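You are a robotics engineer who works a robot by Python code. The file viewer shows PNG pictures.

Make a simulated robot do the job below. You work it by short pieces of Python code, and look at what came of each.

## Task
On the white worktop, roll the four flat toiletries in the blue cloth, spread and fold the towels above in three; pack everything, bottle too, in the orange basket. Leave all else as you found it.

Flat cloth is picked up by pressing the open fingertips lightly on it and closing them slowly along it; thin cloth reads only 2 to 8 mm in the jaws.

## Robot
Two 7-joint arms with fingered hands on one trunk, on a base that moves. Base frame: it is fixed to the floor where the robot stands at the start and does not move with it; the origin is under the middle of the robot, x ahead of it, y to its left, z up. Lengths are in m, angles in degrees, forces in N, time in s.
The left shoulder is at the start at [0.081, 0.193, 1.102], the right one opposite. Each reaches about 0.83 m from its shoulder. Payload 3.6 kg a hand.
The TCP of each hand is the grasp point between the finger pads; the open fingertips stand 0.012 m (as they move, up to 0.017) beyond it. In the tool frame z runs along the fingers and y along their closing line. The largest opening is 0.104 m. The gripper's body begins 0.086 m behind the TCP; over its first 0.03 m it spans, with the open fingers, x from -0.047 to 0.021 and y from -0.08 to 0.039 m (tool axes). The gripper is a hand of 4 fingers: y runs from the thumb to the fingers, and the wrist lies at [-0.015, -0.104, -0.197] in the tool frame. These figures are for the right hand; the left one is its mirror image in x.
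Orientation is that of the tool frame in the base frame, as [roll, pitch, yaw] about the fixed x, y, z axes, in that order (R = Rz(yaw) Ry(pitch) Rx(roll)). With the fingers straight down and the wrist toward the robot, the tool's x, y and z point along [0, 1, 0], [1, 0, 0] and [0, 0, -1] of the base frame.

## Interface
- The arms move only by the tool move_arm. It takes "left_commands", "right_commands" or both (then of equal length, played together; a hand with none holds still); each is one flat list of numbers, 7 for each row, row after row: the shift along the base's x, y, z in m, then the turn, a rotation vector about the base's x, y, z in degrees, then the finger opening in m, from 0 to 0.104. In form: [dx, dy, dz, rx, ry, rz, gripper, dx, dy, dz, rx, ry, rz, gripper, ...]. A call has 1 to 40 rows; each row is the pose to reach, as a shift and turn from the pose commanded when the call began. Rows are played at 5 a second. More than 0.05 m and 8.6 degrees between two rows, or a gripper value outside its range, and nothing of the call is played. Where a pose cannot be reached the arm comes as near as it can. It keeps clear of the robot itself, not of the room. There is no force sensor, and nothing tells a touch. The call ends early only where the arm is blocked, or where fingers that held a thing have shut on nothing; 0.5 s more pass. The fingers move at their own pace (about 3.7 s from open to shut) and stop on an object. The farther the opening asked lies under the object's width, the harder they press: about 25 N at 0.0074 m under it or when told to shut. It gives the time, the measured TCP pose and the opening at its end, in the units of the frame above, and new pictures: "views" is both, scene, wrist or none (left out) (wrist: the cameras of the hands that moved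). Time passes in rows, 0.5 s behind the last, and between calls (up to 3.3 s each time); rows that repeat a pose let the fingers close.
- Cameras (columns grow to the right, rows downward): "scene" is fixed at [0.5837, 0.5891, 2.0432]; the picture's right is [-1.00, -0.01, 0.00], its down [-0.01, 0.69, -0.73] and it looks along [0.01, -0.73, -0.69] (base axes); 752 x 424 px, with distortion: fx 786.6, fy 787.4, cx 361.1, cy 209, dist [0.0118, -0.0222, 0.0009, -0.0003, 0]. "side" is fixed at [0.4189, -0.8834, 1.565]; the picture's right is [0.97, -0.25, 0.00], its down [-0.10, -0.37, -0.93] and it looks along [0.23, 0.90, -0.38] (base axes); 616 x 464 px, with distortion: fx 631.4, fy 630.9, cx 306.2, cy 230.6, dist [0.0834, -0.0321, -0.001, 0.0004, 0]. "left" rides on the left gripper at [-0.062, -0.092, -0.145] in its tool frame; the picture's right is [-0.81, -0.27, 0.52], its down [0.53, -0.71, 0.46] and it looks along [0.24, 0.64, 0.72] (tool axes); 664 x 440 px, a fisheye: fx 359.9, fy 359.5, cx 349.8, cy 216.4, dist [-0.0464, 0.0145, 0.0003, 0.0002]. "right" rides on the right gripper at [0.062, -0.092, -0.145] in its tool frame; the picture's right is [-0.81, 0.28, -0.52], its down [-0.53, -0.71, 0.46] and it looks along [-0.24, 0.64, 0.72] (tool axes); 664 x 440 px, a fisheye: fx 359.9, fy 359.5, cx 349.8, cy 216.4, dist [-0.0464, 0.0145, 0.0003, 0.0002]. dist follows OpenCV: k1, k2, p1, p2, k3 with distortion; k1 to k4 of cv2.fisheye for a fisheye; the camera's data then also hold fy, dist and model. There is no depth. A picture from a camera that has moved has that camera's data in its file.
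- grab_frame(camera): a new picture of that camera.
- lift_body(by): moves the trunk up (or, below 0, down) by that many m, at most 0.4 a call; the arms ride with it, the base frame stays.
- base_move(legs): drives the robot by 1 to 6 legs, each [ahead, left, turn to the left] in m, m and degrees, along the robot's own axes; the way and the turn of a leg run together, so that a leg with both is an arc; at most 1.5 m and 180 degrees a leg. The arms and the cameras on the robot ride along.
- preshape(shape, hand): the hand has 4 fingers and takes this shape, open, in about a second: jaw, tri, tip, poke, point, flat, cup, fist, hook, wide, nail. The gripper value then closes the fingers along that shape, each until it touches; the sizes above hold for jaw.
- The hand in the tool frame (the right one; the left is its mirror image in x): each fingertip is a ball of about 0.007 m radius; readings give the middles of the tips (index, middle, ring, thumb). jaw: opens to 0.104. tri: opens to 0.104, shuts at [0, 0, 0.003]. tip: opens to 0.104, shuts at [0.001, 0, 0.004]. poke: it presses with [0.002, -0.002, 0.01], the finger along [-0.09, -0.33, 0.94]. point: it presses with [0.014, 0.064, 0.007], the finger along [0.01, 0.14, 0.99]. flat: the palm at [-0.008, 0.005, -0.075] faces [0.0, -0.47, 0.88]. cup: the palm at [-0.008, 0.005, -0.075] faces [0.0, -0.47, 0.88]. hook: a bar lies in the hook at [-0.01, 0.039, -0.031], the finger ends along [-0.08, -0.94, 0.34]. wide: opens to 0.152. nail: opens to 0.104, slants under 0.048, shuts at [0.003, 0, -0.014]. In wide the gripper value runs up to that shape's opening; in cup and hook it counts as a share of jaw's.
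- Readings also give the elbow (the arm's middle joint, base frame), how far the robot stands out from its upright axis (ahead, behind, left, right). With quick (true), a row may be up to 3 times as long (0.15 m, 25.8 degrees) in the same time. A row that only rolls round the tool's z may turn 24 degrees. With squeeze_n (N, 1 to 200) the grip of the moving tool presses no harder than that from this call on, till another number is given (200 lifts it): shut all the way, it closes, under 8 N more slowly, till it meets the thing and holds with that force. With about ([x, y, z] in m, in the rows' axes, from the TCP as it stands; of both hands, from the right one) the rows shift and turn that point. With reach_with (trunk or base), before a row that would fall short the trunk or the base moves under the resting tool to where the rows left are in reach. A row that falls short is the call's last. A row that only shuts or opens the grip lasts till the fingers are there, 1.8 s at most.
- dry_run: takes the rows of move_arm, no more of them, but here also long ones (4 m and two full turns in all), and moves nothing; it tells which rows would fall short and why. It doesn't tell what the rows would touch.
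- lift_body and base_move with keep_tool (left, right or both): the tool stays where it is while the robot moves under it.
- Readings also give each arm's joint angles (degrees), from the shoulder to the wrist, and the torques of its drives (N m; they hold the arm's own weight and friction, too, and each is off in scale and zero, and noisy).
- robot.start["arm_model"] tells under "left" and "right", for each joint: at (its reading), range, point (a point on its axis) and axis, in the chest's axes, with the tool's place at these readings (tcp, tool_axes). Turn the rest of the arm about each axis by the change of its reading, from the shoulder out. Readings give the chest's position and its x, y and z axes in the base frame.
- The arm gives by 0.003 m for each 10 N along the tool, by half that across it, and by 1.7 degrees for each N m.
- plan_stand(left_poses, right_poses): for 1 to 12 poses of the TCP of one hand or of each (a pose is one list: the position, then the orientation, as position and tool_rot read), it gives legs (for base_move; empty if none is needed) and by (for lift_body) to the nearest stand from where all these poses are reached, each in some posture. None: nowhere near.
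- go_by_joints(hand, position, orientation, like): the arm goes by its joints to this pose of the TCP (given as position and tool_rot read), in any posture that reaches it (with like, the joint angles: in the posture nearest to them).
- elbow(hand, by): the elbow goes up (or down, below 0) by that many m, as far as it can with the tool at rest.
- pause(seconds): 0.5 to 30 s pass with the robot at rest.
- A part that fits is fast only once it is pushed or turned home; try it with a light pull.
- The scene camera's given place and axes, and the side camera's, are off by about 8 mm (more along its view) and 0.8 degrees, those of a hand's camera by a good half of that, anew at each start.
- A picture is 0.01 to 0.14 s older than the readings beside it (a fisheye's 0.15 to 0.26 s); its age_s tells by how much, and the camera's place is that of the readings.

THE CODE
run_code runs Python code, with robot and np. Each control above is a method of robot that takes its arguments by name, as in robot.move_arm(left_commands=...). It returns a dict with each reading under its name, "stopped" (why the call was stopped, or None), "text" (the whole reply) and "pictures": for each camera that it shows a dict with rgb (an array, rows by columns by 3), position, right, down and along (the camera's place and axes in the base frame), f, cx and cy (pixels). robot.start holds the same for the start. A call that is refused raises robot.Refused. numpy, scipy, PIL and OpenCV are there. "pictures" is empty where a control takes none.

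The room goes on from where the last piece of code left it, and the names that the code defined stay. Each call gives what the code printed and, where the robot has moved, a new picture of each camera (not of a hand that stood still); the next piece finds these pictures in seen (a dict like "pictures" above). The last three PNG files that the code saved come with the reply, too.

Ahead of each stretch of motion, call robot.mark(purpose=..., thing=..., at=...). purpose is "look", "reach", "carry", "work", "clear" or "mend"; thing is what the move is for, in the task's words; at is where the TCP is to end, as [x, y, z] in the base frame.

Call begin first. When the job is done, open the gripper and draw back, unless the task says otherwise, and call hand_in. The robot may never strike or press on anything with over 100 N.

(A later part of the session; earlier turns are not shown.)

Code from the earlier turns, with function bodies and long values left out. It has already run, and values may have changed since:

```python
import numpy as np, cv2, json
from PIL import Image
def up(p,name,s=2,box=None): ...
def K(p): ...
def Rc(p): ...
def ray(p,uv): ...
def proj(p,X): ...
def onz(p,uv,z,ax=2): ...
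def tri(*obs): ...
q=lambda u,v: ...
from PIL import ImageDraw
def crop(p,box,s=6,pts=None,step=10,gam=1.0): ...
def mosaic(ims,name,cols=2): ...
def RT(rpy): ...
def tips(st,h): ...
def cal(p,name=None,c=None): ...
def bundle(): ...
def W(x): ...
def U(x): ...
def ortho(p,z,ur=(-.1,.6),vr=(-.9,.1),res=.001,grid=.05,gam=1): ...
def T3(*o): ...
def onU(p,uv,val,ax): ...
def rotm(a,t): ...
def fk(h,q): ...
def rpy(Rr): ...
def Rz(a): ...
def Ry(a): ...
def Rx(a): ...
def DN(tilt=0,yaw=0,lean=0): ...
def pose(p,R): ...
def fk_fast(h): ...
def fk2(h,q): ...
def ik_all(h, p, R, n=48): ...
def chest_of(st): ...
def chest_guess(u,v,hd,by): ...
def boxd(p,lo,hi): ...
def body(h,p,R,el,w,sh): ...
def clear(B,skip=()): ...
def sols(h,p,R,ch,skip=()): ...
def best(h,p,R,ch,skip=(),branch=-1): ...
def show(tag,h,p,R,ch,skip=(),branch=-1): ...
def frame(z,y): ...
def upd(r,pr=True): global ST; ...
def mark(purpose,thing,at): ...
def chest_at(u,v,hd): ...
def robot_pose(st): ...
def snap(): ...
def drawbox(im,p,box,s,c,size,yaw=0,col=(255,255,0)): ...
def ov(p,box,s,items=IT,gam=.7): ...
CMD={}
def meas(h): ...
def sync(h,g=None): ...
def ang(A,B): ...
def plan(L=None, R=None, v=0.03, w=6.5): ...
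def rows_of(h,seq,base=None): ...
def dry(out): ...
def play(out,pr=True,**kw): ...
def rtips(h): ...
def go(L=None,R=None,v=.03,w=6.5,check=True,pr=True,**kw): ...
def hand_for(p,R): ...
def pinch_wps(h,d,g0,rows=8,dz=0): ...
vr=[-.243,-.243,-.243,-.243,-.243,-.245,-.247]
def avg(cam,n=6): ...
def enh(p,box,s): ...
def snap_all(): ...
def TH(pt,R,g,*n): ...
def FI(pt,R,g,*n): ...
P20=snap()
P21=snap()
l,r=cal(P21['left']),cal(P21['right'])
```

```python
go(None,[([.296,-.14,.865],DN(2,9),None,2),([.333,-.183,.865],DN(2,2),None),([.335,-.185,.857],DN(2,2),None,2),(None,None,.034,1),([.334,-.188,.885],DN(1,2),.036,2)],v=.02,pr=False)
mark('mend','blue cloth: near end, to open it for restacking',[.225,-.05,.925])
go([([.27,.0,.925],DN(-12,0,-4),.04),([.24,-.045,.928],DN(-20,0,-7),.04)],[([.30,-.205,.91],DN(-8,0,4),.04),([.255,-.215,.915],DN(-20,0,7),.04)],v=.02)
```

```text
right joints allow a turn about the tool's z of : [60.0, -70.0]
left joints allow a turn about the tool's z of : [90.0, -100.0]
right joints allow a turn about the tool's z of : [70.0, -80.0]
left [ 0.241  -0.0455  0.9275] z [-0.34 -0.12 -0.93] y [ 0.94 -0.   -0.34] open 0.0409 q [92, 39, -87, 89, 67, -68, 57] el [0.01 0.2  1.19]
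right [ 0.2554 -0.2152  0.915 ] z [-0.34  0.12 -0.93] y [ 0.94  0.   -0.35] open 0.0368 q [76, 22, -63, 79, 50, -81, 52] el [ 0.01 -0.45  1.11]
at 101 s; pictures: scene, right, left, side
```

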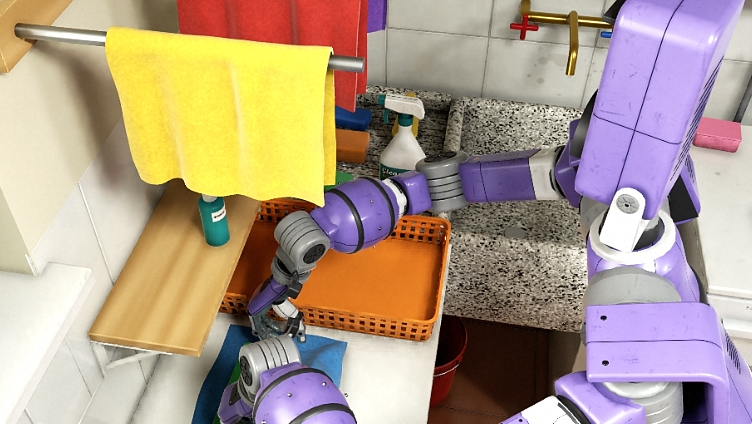

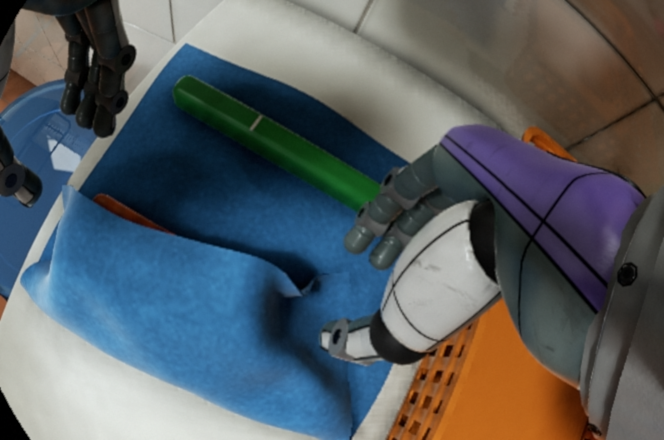

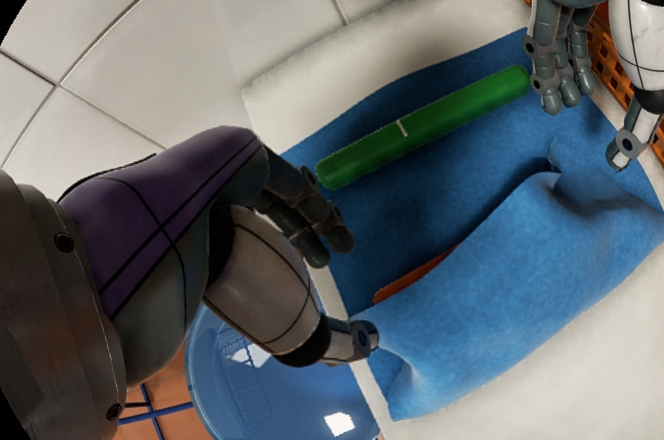

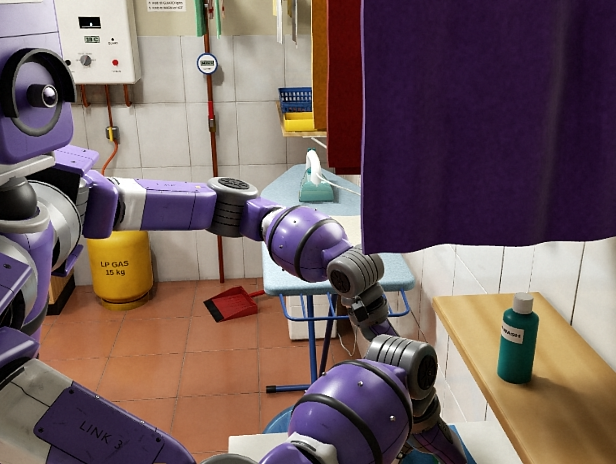

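```python
import matplotlib
def ortho_raw(p,z,ur,vr,res):
    us=np.arange(ur[1],ur[0],-res);vs=np.arange(vr[1],vr[0],-res)
    V,Uu=np.meshgrid(vs,us);P=W(np.c_[Uu.ravel(),V.ravel(),np.full(V.size,z)])
    uv=proj(p,P).astype(np.float32).reshape(V.shape+(2,))
    g=np.log(p['rgb'].astype(np.float32).mean(2)+8); g=cv2.GaussianBlur(g,(0,0),.8)
    return cv2.remap(g,uv[...,0],uv[...,1],cv2.INTER_LINEAR,borderValue=0)
def sweep(ps,ur,vr,zs,res=.001,win=6):
    sc_=[]
    for z in zs:
        I=[ortho_raw(p,z,ur,vr,res) for p in ps]; I=[i-cv2.GaussianBlur(i,(0,0),3) for i in I]
        I=[np.tanh(i/.03) for i in I]
        B=lambda x:cv2.GaussianBlur(x,(0,0),win); s=0;n=0
        for a in range(len(I)):
            for b in range(a): s=s+B(I[a]*I[b])/np.sqrt(B(I[a]**2)*B(I[b]**2)+1e-5);n+=1
        sc_.append(s/n)
    sc_=np.array(sc_); return np.array(zs)[sc_.argmax(0)],sc_.max(0)
def hmap(H,C,ur,vr,res,z0,z1,s=3,grid=.02,thr=.25):
    c=cv2.applyColorMap(np.clip((H-z0)/(z1-z0)*255,0,255).astype(np.uint8),cv2.COLORMAP_TURBO)[...,::-1].copy(); c[C<thr]=60
    im=Image.fromarray(c).resize((c.shape[1]*s,c.shape[0]*s),Image.NEAREST); d=ImageDraw.Draw(im,'RGBA')
    for u in np.arange(np.ceil(ur[0]/grid)*grid,ur[1],grid):
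        y=(ur[1]-u)/res*s; d.text((2,y-5),'%.2f'%u,fill=(255,255,255))
        for v in np.arange(np.ceil(vr[0]/grid)*grid,vr[1],grid):
            x=(vr[1]-v)/res*s; i,j=min(int(y/s),H.shape[0]-1),min(int(x/s),H.shape[1]-1)
            if C[i,j]>=thr: d.text((x-8,y-5),'%d'%round((H[i,j]-.84)*1000),fill=(0,0,0))
    for v in np.arange(np.ceil(vr[0]/grid)*grid,vr[1],grid): d.text(((vr[1]-v)/res*s-12,2),'%.2f'%v,fill=(255,255,255))
    return im
P22=snap(); l,r=cal(P22['left']),cal(P22['right'])
ur,vr=(.14,.36),(-.3,.01)
H,C=sweep([l,r],ur,vr,np.arange(.836,.905,.0015))
mosaic([hmap(H,C,ur,vr,.001,.836,.905)]+[ortho(c,z,ur=(.16,.30),vr=(-.3,.01),res=.00034,grid=.02,gam=.6) for z in (.88,) for c in (l,r)],'b4.png',2)
```

```text
Traceback (most recent call last):
  File "code61", line 2, in <module>
    import matplotlib
ModuleNotFoundError: No module named 'matplotlib'
at 101 s; pictures: none, as the robot has not moved
```

```python
def ortho_raw(p,z,ur,vr,res):
    us=np.arange(ur[1],ur[0],-res);vs=np.arange(vr[1],vr[0],-res)
    V,Uu=np.meshgrid(vs,us);P=W(np.c_[Uu.ravel(),V.ravel(),np.full(V.size,z)])
    uv=proj(p,P).astype(np.float32).reshape(V.shape+(2,))
    g=np.log(p['rgb'].astype(np.float32).mean(2)+8); g=cv2.GaussianBlur(g,(0,0),.8)
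    return cv2.remap(g,uv[...,0],uv[...,1],cv2.INTER_LINEAR,borderValue=0)
def sweep(ps,ur,vr,zs,res=.001,win=6):
    sc_=[]
    for z in zs:
        I=[ortho_raw(p,z,ur,vr,res) for p in ps]; I=[i-cv2.GaussianBlur(i,(0,0),3) for i in I]
        I=[np.tanh(i/.03) for i in I]
        B=lambda x:cv2.GaussianBlur(x,(0,0),win); s=0;n=0
        for a in range(len(I)):
            for b in range(a): s=s+B(I[a]*I[b])/np.sqrt(B(I[a]**2)*B(I[b]**2)+1e-5);n+=1
        sc_.append(s/n)
    sc_=np.array(sc_); return np.array(zs)[sc_.argmax(0)],sc_.max(0)
def hmap(H,C,ur,vr,res,z0,z1,s=3,grid=.02,thr=.25):
    c=cv2.applyColorMap(np.clip((H-z0)/(z1-z0)*255,0,255).astype(np.uint8),cv2.COLORMAP_TURBO)[...,::-1].copy(); c[C<thr]=60
    im=Image.fromarray(c).resize((c.shape[1]*s,c.shape[0]*s),Image.NEAREST); d=ImageDraw.Draw(im,'RGBA')
    for u in np.arange(np.ceil(ur[0]/grid)*grid,ur[1],grid):
        y=(ur[1]-u)/res*s; d.text((2,y-5),'%.2f'%u,fill=(255,255,255))
        for v in np.arange(np.ceil(vr[0]/grid)*grid,vr[1],grid):
            x=(vr[1]-v)/res*s; i,j=min(int(y/s),H.shape[0]-1),min(int(x/s),H.shape[1]-1)
            if C[i,j]>=thr: d.text((x-8,y-5),'%d'%round((H[i,j]-.84)*1000),fill=(0,0,0))
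    for v in np.arange(np.ceil(vr[0]/grid)*grid,vr[1],grid): d.text(((vr[1]-v)/res*s-12,2),'%.2f'%v,fill=(255,255,255))
    return im
P22=snap_all(); l,r=cal(P22['left']),cal(P22['right'])
ur,vr=(.14,.36),(-.3,.01)
H,C=sweep([l,r],ur,vr,np.arange(.836,.905,.0015))
mosaic([ortho(c,z,ur=(.16,.30),vr=(-.3,.01),res=.00034,grid=.02,gam=.6) for z in (.88,) for c in (l,r)]+[hmap(H,C,ur,vr,.001,.836,.905)],'b4.png',2)
```

```text
at 101 s; pictures: b4.png
```

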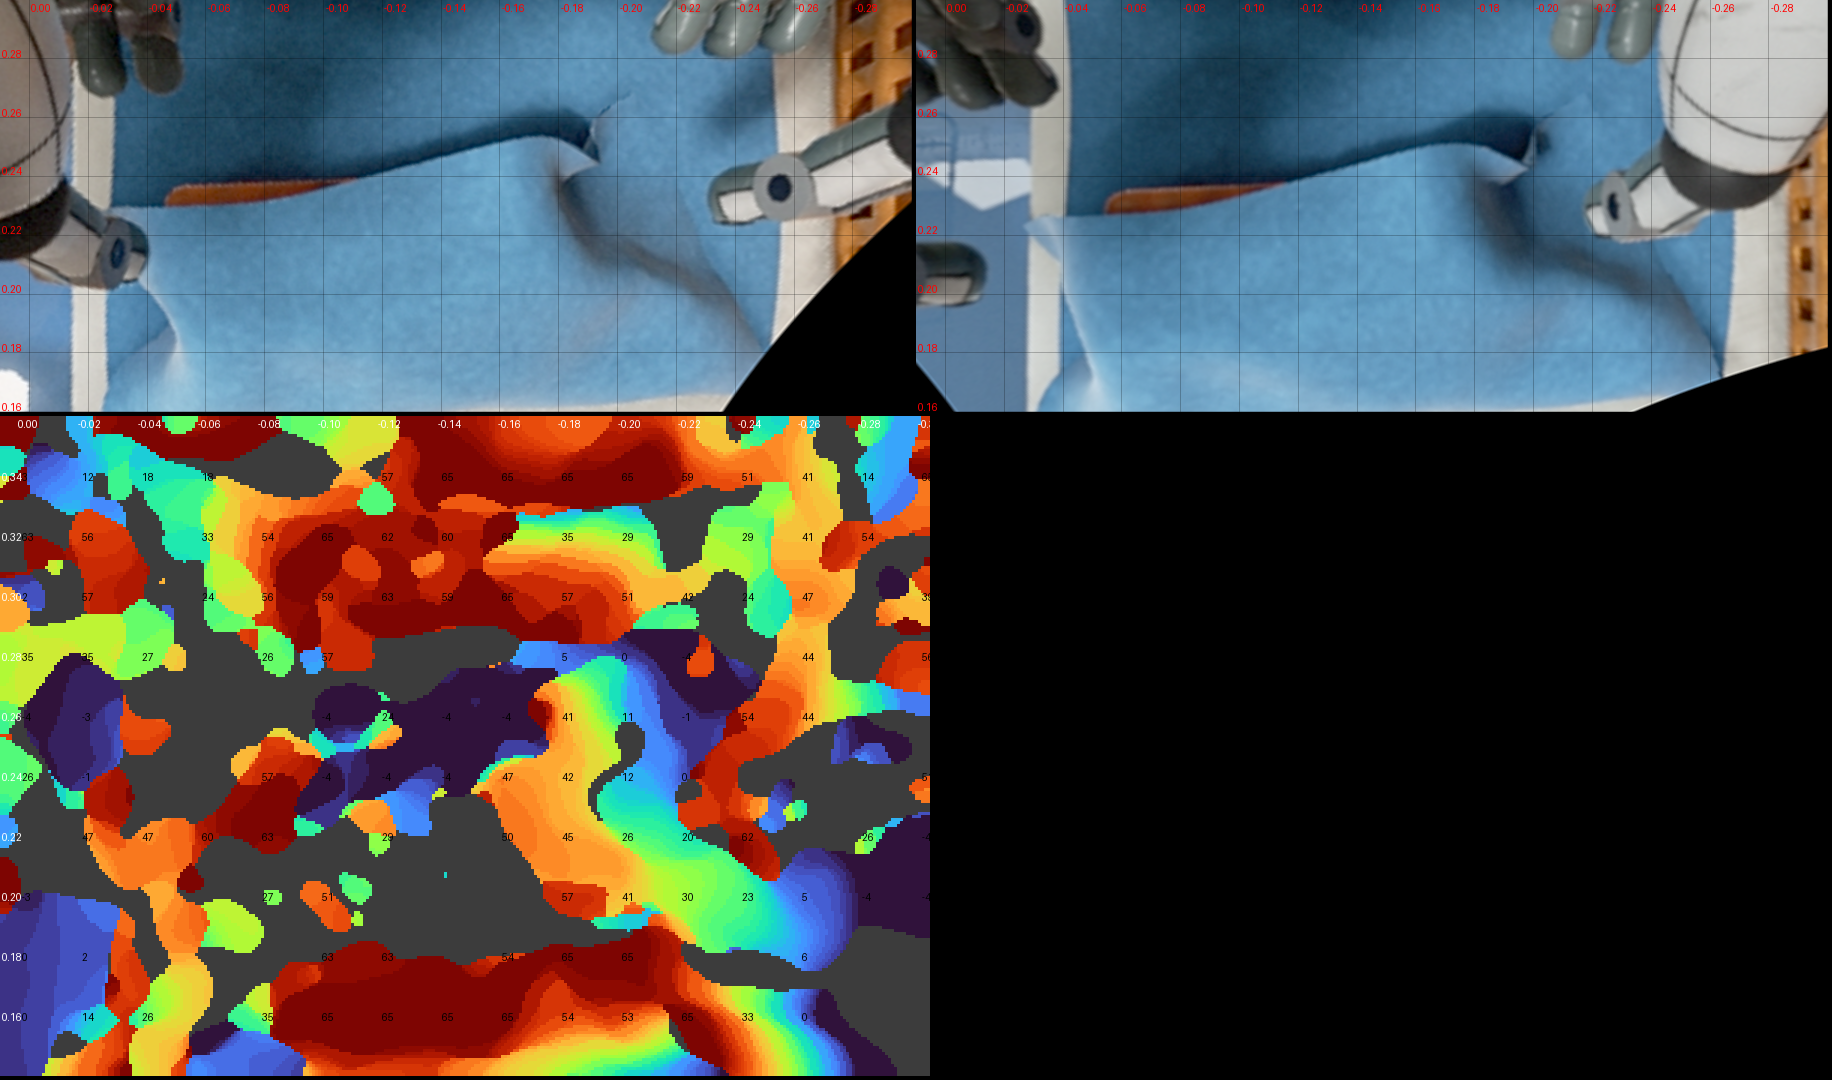

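```python
RL,RR=DN(-28,0,-10),DN(-28,0,10)
mark('mend','blue cloth: fingers under the near end',[.2,-.042,.89])
go([FI([.256,-.042,.885],RL,.04,2),FI([.246,-.042,.874],RL,.04,2),FI([.214,-.042,.874],RL,.04,3),FI([.212,-.042,.879],RL,.04,1)],
   [FI([.278,-.19,.88],RR,.04),FI([.27,-.186,.865],RR,.04),FI([.238,-.186,.866],RR,.04),FI([.235,-.186,.873],RR,.04)],v=.015,w=5)
for h in ('left','right'): print(rtips(h))
```

```text
left joints allow a turn about the tool's z of : [100.0, -110.0]
right joints allow a turn about the tool's z of : [70.0, -90.0]
left [ 0.1908 -0.0415  0.8953] z [-0.47 -0.17 -0.87] y [ 0.88 -0.   -0.47] open 0.0409 q [88, 42, -88, 92, 72, -68, 58] el [-0.01  0.21  1.17]
right [ 0.214  -0.1873  0.8891] z [-0.46  0.18 -0.87] y [ 0.88  0.   -0.47] open 0.0368 q [73, 20, -63, 79, 54, -83, 55] el [ 0.01 -0.44  1.1 ]
[[ 0.2132 -0.0478  0.8805]
 [ 0.2122 -0.03    0.8781]
 [ 0.213  -0.0142  0.8769]
 [ 0.1651 -0.0422  0.9059]]
[[ 0.236  -0.1807  0.8725]
 [ 0.2347 -0.1978  0.8707]
 [ 0.2358 -0.2144  0.8707]
 [ 0.1885 -0.1866  0.8993]]
at 103 s; pictures: scene, right, left, side
```

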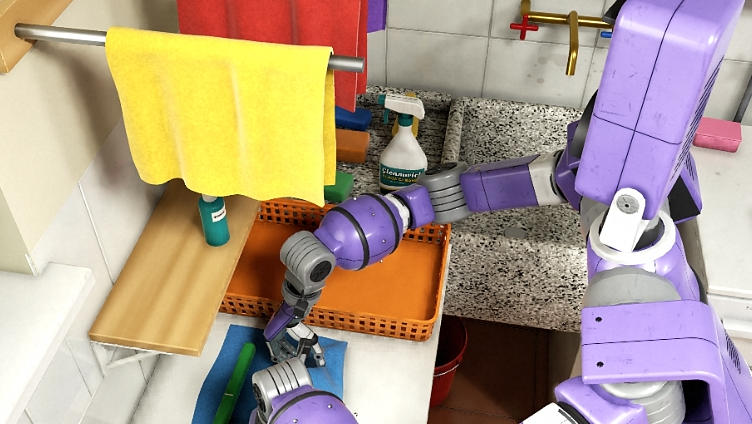

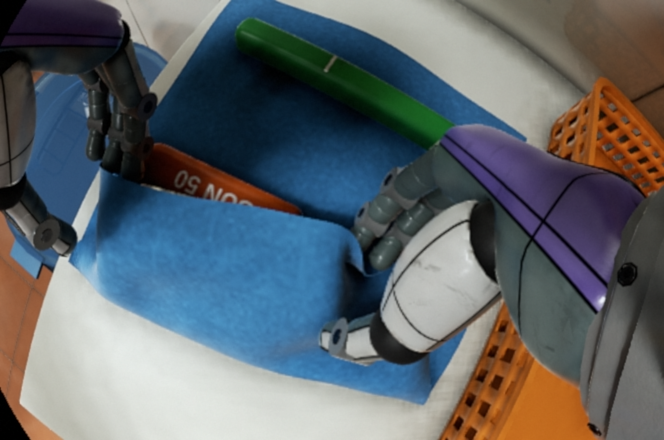

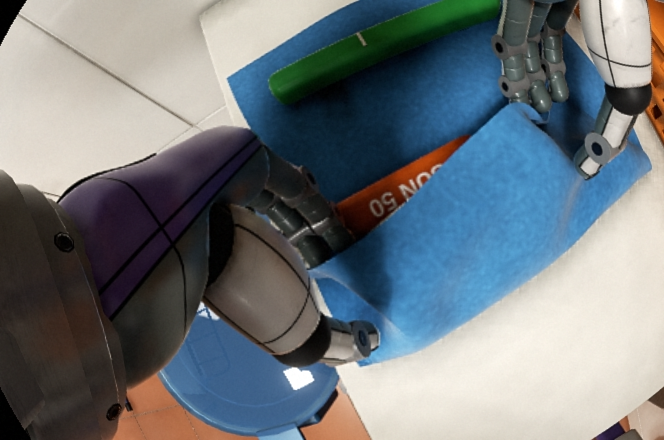

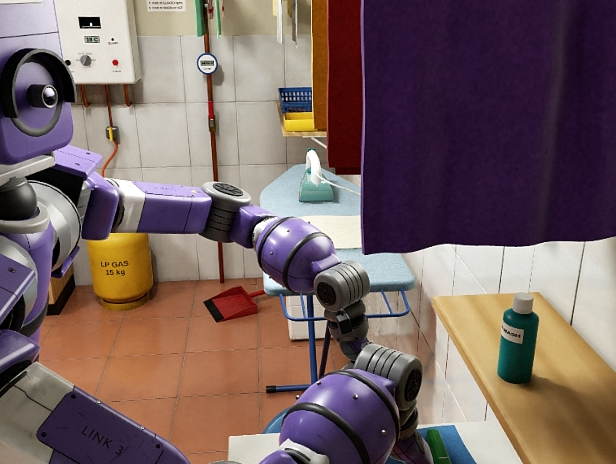

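```python
P23=snap(); l,r=cal(P23['left']),cal(P23['right'])
mosaic([crop(P23['right'],(30,110,220,310),3,gam=.6),crop(P23['left'],(270,200,420,380),3.4,gam=.6),crop(P23['right'],(290,190,420,330),4.3,gam=.6),crop(P23['left'],(470,60,620,200),4,gam=.6)]+[ortho(c,.885,ur=(.13,.28),vr=(-.3,.01),res=.0005,grid=.02,gam=.6) for c in (l,r)],'b5.png',3)
```

```text
at 103 s; pictures: b5.png
```

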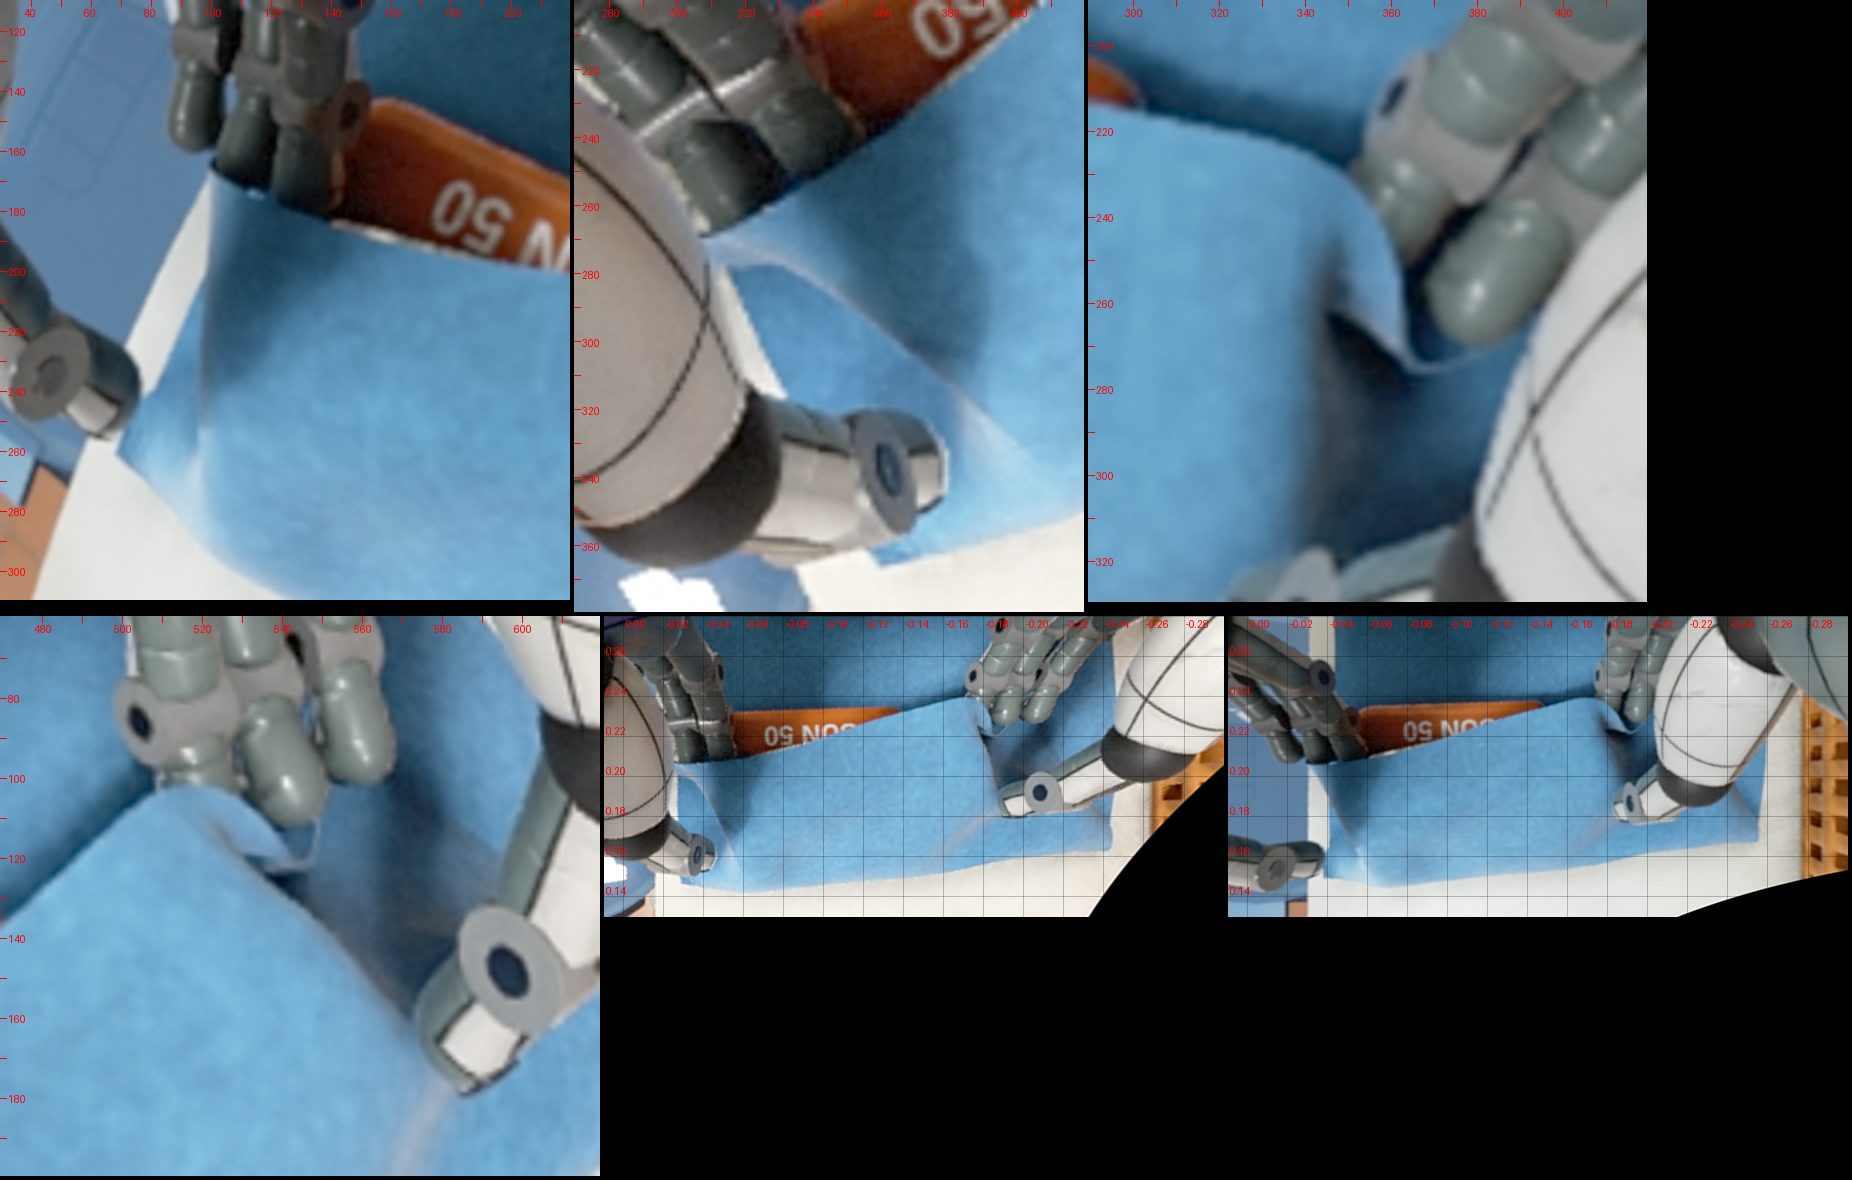

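```python
import inspect
P={c:avg(c,4) for c in ('scene','side','left','right')}
mosaic([Image.fromarray(P['scene']['rgb']),Image.fromarray(P['side']['rgb']),crop(P['left'],(0,0,664,440),1.1,gam=.7,step=50),crop(P['right'],(0,0,664,440),1.1,gam=.7,step=50)],'c2_a.png',2)
c=proj(cal(P['scene']),W(np.array([[0.21,-0.14,0.86]])))[0]; print(c)
c2=proj(cal(P['side']),W(np.array([[0.21,-0.14,0.86]])))[0]; print(c2)
mosaic([crop(P['scene'],(int(c[0]-130),int(c[1]-80),int(c[0]+130),int(c[1]+80)),5,gam=.8)],'c2_b.png',1)
mosaic([crop(P['side'],(int(c2[0]-150),int(c2[1]-80),int(c2[0]+150),int(c2[1]+60)),4,gam=.8)],'c2_c.png',1)
```

```text
scene 1.2793995885186673
side 1.2500967961636065
left 5.270743200073019
right 1.0768699799196788
[302.9582 396.4076]
[366.0567 478.2449]
at 103 s; pictures: c2_a.png, c2_b.png, c2_c.png
```

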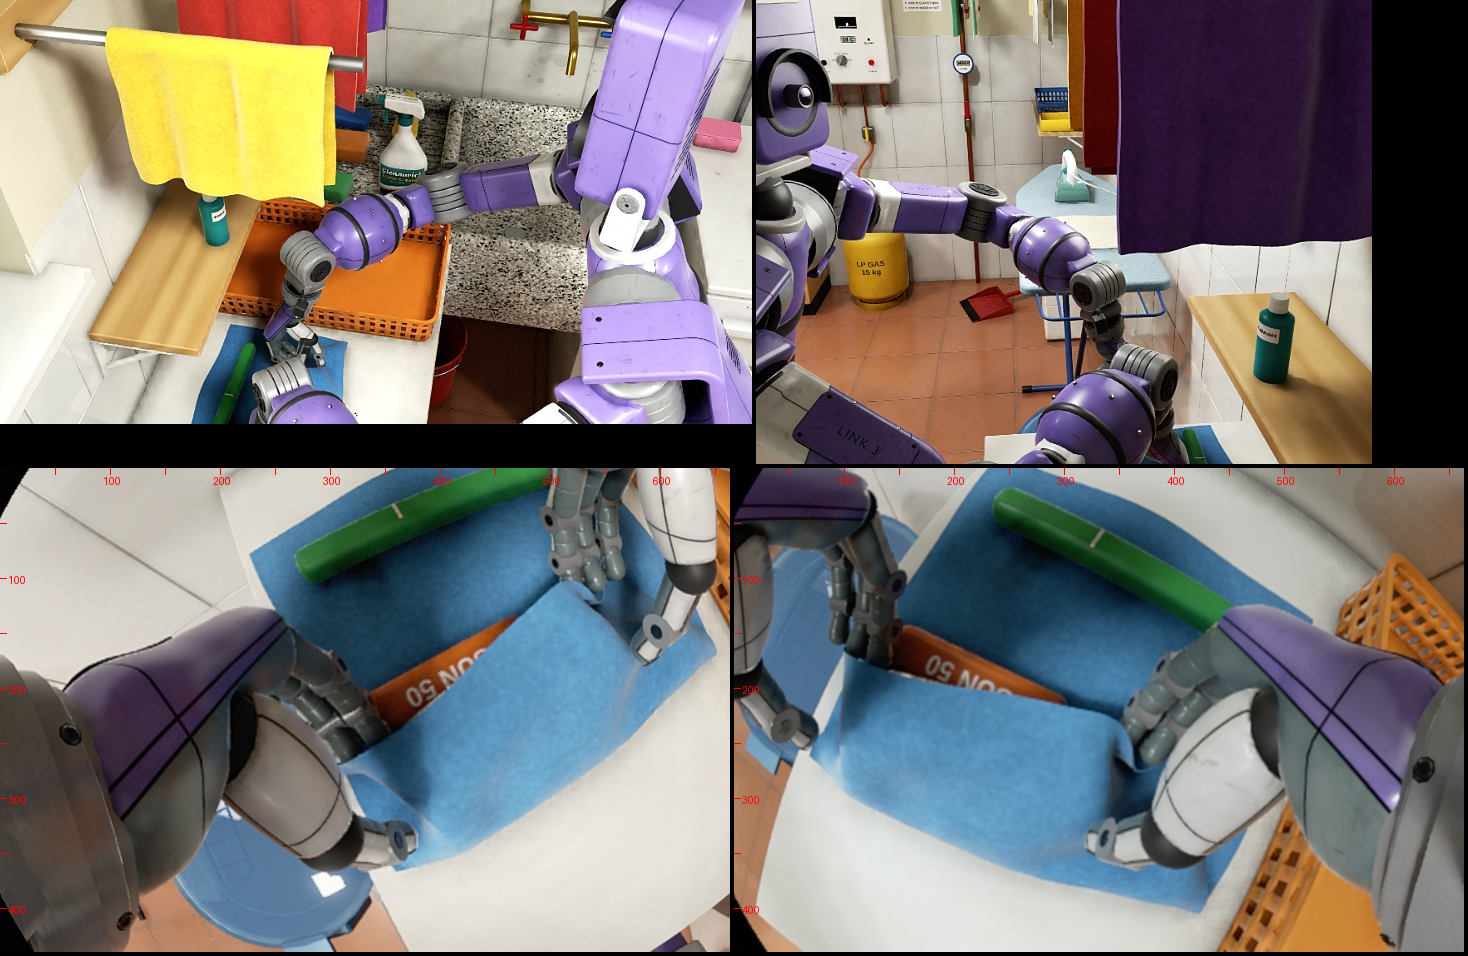

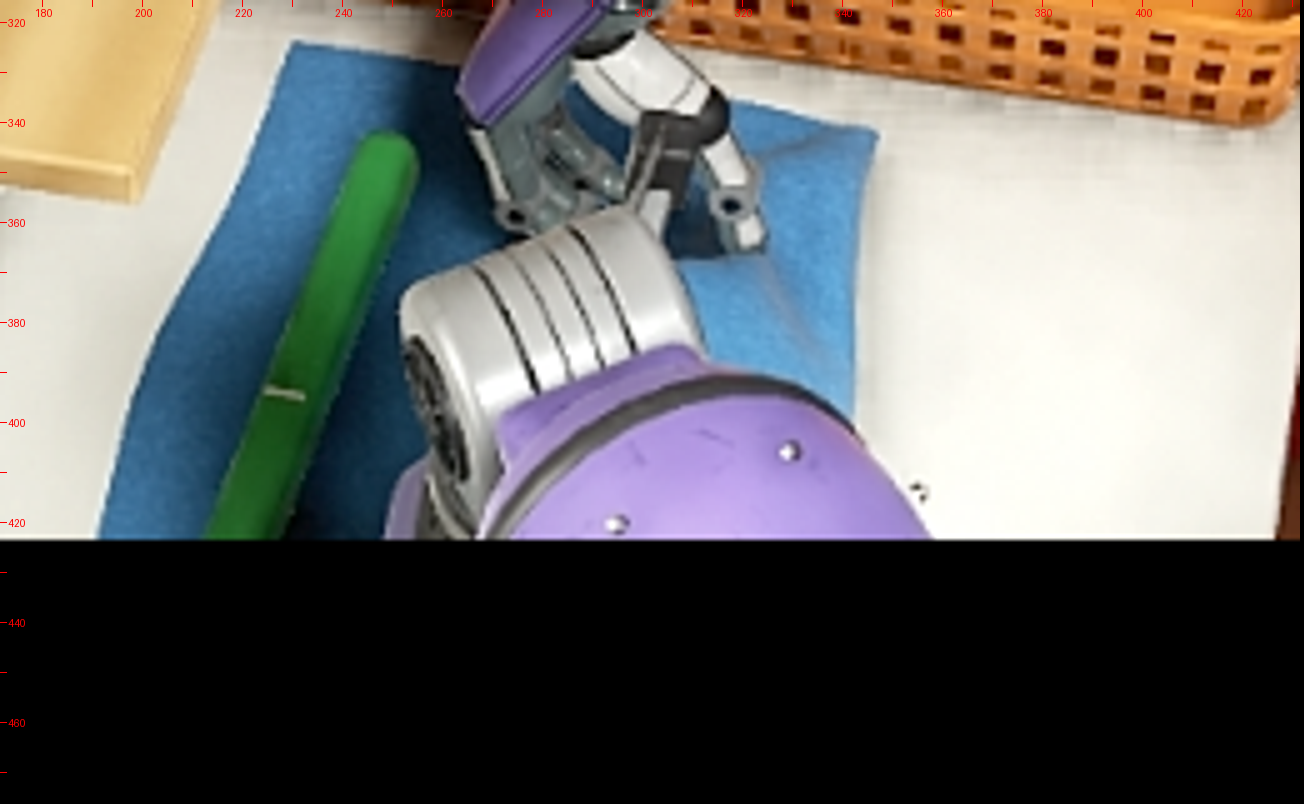

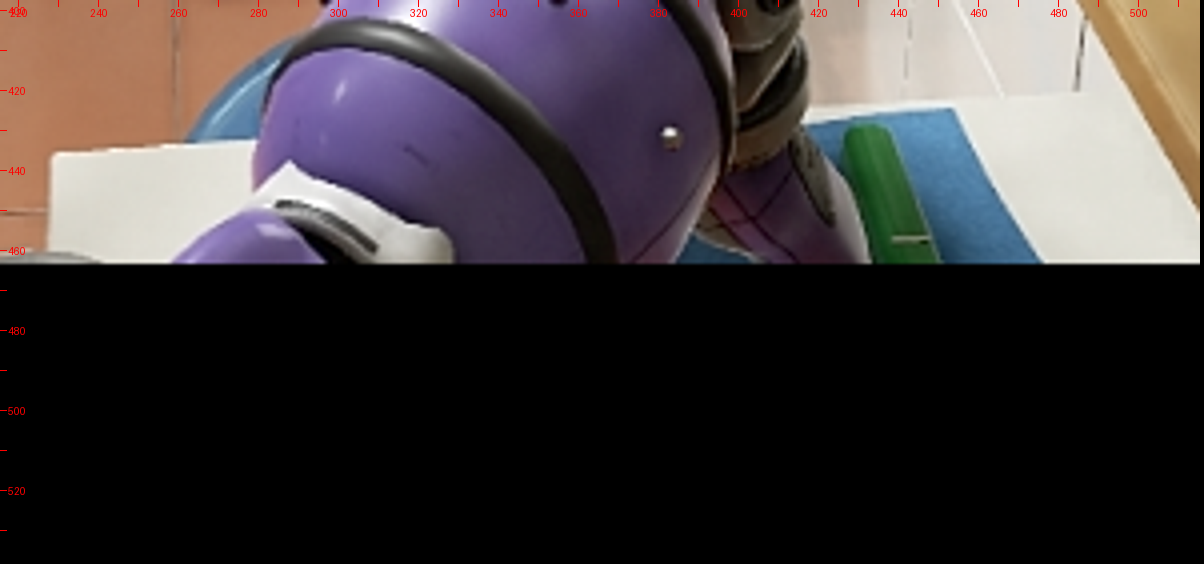

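```python
def fpt(h):
    p,R,g=CMD[h]; return p+R[:,1]*(g/2+.0072)+R[:,2]*.0045
def tpt(h):
    p,R,g=CMD[h]; return p-R[:,1]*(g/2+.008)+R[:,2]*.003
fl,fr=fpt('left'),fpt('right'); print(fl,fr)
RL,RR=CMD['left'][1],CMD['right'][1]
mark('mend','blue cloth',FI(fl,RL,0)[0])
r=go([FI(fl+[-.002,0,0],RL,.014,6),FI(fl+[-.002,0,0],RL,0,2),(None,None,0,3)],
     [FI(fr+[-.003,0,0],RR,.014,6),FI(fr+[-.003,0,0],RR,0,2),(None,None,0,3)],squeeze_n=15)
print(rtips('left'),rtips('right'))
```

```text
[ 0.212 -0.042  0.879] [ 0.235 -0.186  0.873]
left joints allow a turn about the tool's z of : [90.0, -100.0]
right joints allow a turn about the tool's z of : [60.0, -80.0]
left [ 0.2058 -0.0413  0.8865] z [-0.47 -0.17 -0.87] y [ 0.88 -0.   -0.47] open 0.0 q [88, 40, -88, 87, 73, -67, 55] el [-0.    0.2   1.17]
right [ 0.2285 -0.1871  0.8803] z [-0.47  0.18 -0.87] y [ 0.88  0.   -0.47] open 0.0 q [74, 18, -63, 74, 54, -81, 52] el [ 0.01 -0.43  1.1 ]
[[ 0.2063 -0.0486  0.8827]
 [ 0.2069 -0.0308  0.8796]
 [ 0.2033 -0.0145  0.882 ]
 [ 0.1942 -0.0426  0.8885]] [[ 0.2309 -0.1802  0.8743]
 [ 0.2281 -0.1979  0.8742]
 [ 0.2258 -0.2144  0.8764]
 [ 0.2191 -0.1878  0.8808]]
at 106 s; pictures: scene, right, left, side
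```

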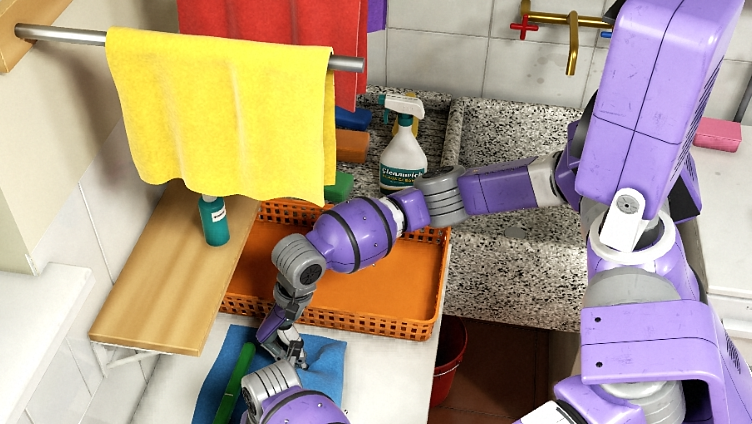

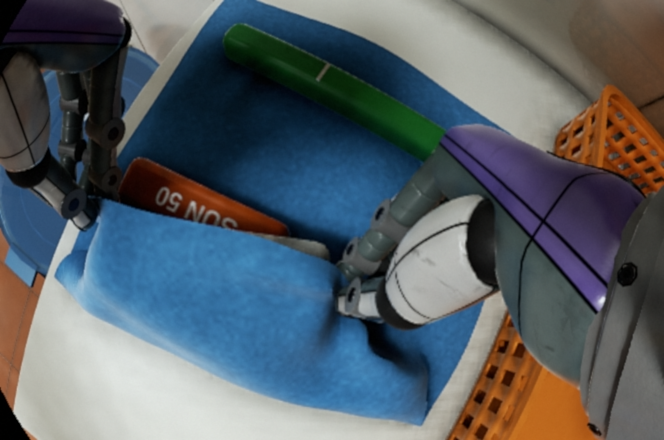

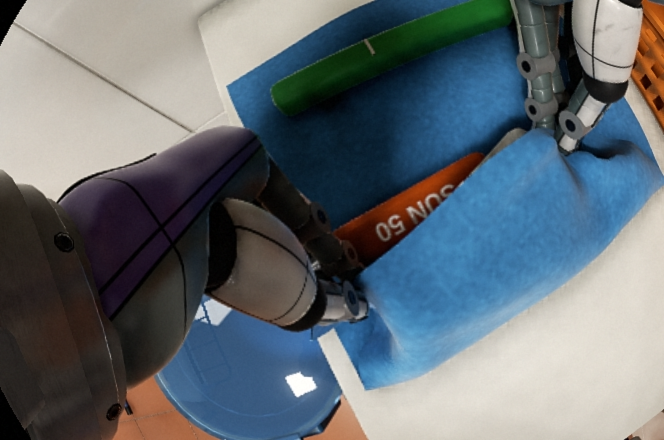

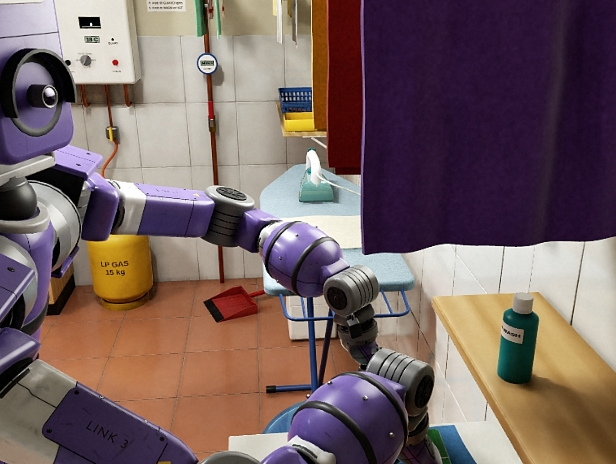

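```python
mark('mend','blue cloth',(0.17,-0.04,0.94))
r=go([((0.195,-0.0413,0.915),DN(-24,0,-10),0),((0.165,-0.0413,0.945),DN(-15,0,-10),0)],
     [((0.212,-0.187,0.912),DN(-24,0,10),0),((0.170,-0.187,0.945),DN(-15,0,10),0)],v=.02)
```

```text
left joints allow a turn about the tool's z of : [200.0, -130.0]
right joints allow a turn about the tool's z of : [140.0, -160.0]
left [ 0.165  -0.0419  0.9446] z [-0.26 -0.17 -0.95] y [ 0.97  0.   -0.26] open 0.0 q [89, 52, -86, 115, 57, -68, 72] el [-0.04  0.25  1.19]
right [ 0.1702 -0.1878  0.9442] z [-0.26  0.17 -0.95] y [ 0.96 -0.01 -0.27] open 0.0 q [72, 29, -64, 108, 44, -88, 70] el [-0.01 -0.49  1.1 ]
at 108 s; pictures: scene, right, left, side
```

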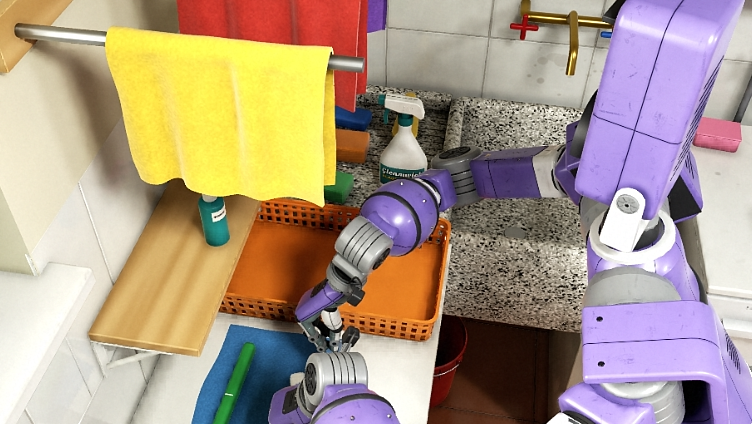

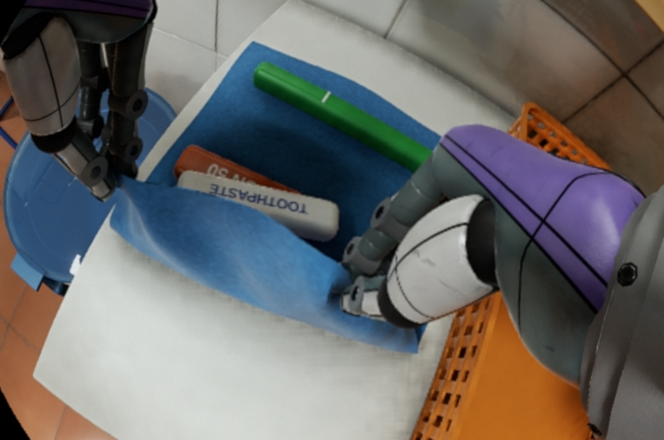

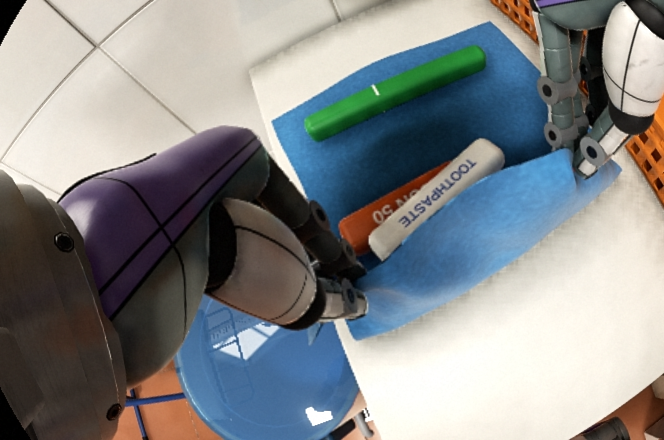

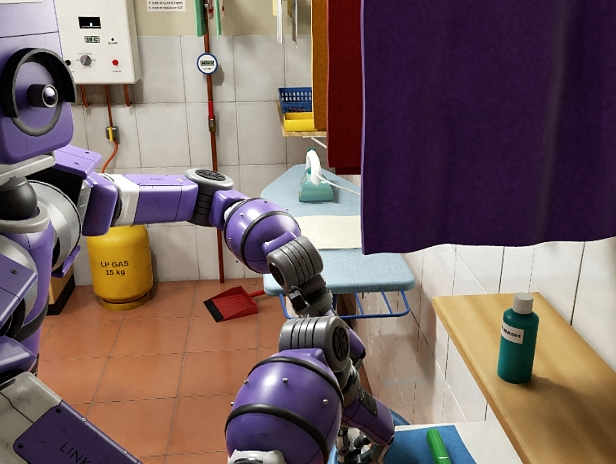

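```python
P={c:avg(c,4) for c in ('left','right')}
mosaic([crop(P['left'],(250,10,640,350),2.2,gam=.7),crop(P['right'],(90,30,480,370),2.2,gam=.7)],'c2_d.png',2)
mosaic([ortho(cal(P['left']),0.88,(.1,.42),(-.3,.02),.0005,gam=.7),ortho(cal(P['right']),0.88,(.1,.42),(-.3,.02),.0005,gam=.7)],'c2_e.png',2)
```

```text
left 8.224507119386637
right 3.939724808324206
at 108 s; pictures: c2_d.png, c2_e.png
```

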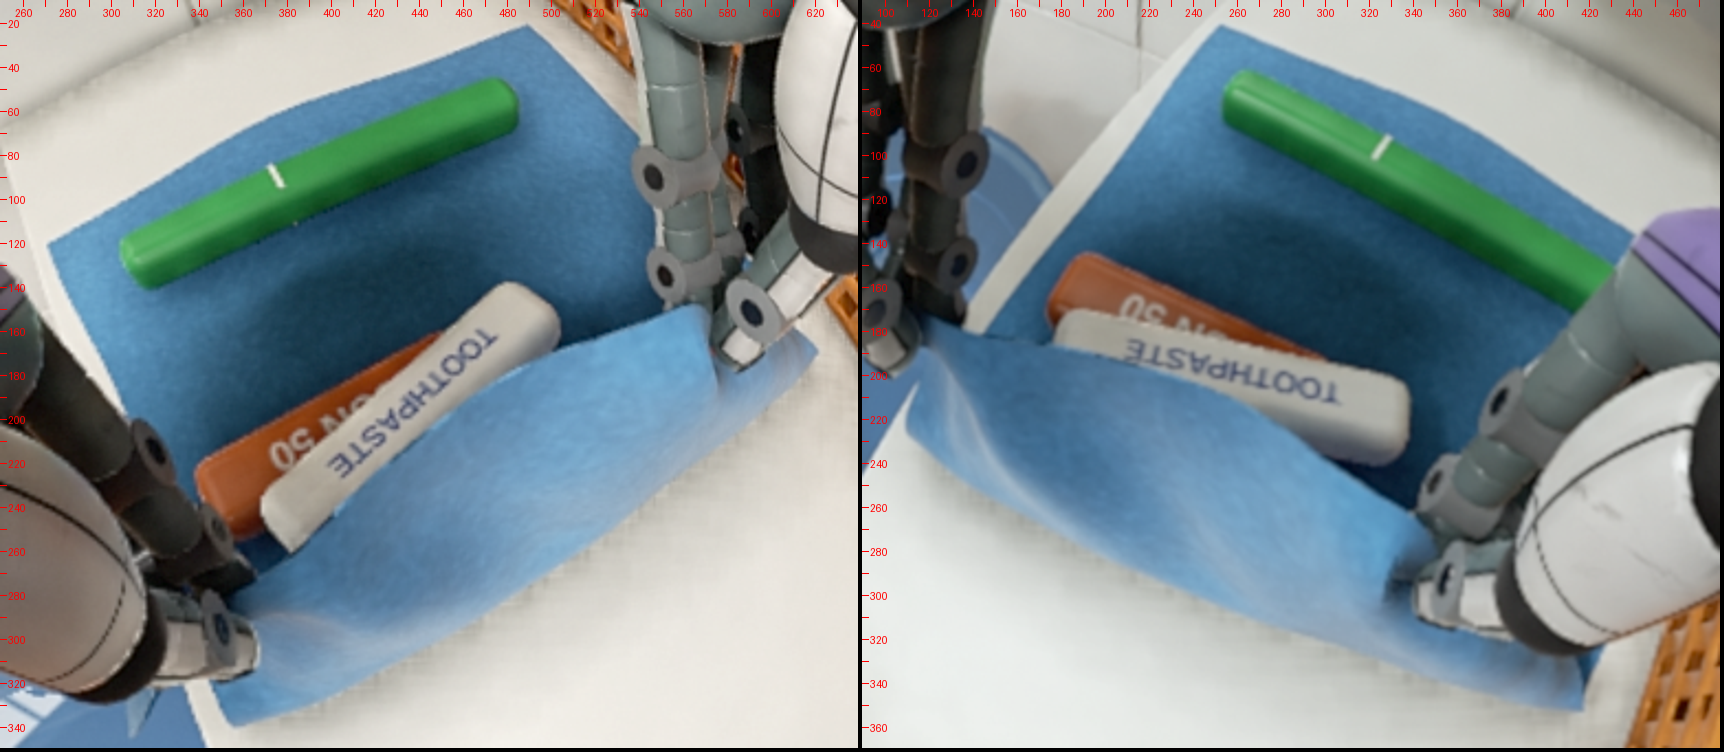

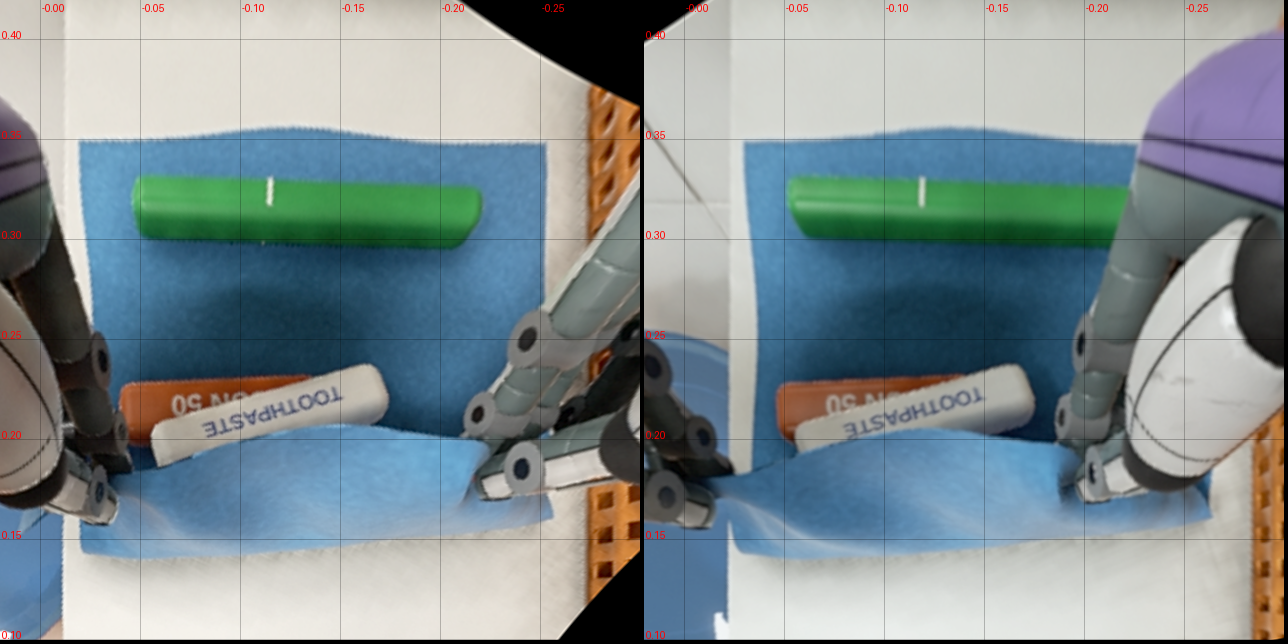

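```python
def side(h,u,v,z,tilt,lean=0,yaw=0,g=0,*n):
    s=-1 if h=='left' else 1
    return ((u,v,z),DN(tilt,s*yaw,s*lean),g)+n
path=[(0.115,0.94,2,9,2),(0.065,0.905,22,6,6),(0.025,0.868,38,3,10),(-0.003,0.853,44,0,12),(-0.017,0.848,45,0,12)]
L=[side('left',u,-0.041,z,t,l,y) for u,z,t,l,y in path]
R=[side('right',u,-0.189,z,t,l,y) for u,z,t,l,y in path]
out=plan(L,R,v=.018); print(len(out['left'])); print(dry(out))
```

```text
13
every row is in reach
left fingertips at the last pose, as now bent (base frame): [[0.495, -0.042, 0.847], [0.5, -0.026, 0.848], [0.501, -0.008, 0.848], [0.488, -0.033, 0.839]]
right fingertips at the last pose, as now bent (base frame): [[0.472, -0.174, 0.847], [0.471, -0.191, 0.847], [0.467, -0.208, 0.848], [0.465, -0.184, 0.842]]
at 108 s; pictures: scene, side
```

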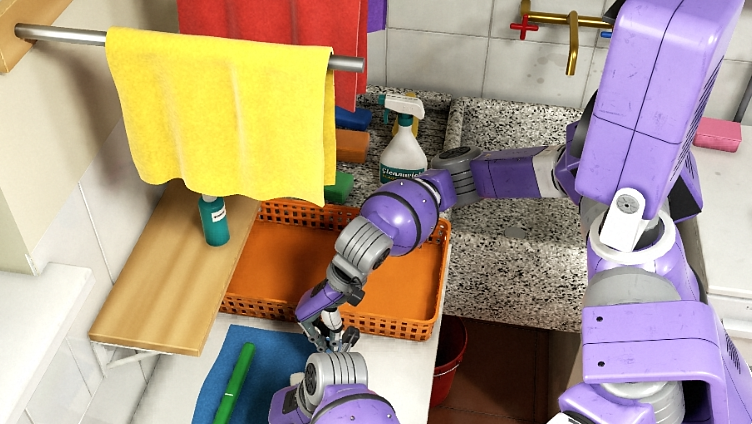

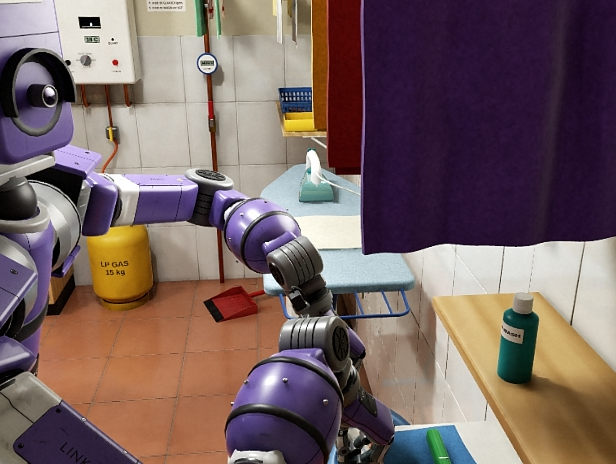

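```python
path=[(0.115,0.94,2,9,2,2),(0.065,0.905,22,6,6,3),(0.028,0.872,38,3,10,3),(-0.003,0.860,44,0,12,4),(-0.017,0.850,45,0,12,3)]
L=[side('left',u,-0.041,z,t,l,y,0,n) for u,z,t,l,y,n in path]
R=[side('right',u,-0.189,z,t,l,y,0,n) for u,z,t,l,y,n in path]
mark('mend','blue cloth',(-0.017,-0.041,0.85))
r=go(L,R)
P=snap()
mosaic([ortho(cal(P['left']),0.842,(-.06,.42),(-.3,.02),.0007,gam=.7),ortho(cal(P['right']),0.842,(-.06,.42),(-.3,.02),.0007,gam=.7),ortho(cal(P['scene']),0.842,(-.06,.42),(-.3,.02),.0007,gam=.7)],'c2_f.png',3)
```

```text
left joints allow a turn about the tool's z of : [260.0, -130.0]
right joints allow a turn about the tool's z of : [20.0, -200.0]
left [-0.0164 -0.0415  0.85  ] z [ 0.69 -0.15 -0.7 ] y [ 0.69 -0.15  0.71] open 0.0 q [39, 54, -111, 121, -79, -86, 115] el [-0.18  0.26  1.06]
right [-0.0162 -0.1895  0.8496] z [ 0.69  0.15 -0.71] y [0.69 0.15 0.71] open 0.0 q [36, 36, -106, 117, -74, -87, 101] el [-0.17 -0.52  1.  ]
at 112 s; pictures: scene, right, left, side, c2_f.png
```

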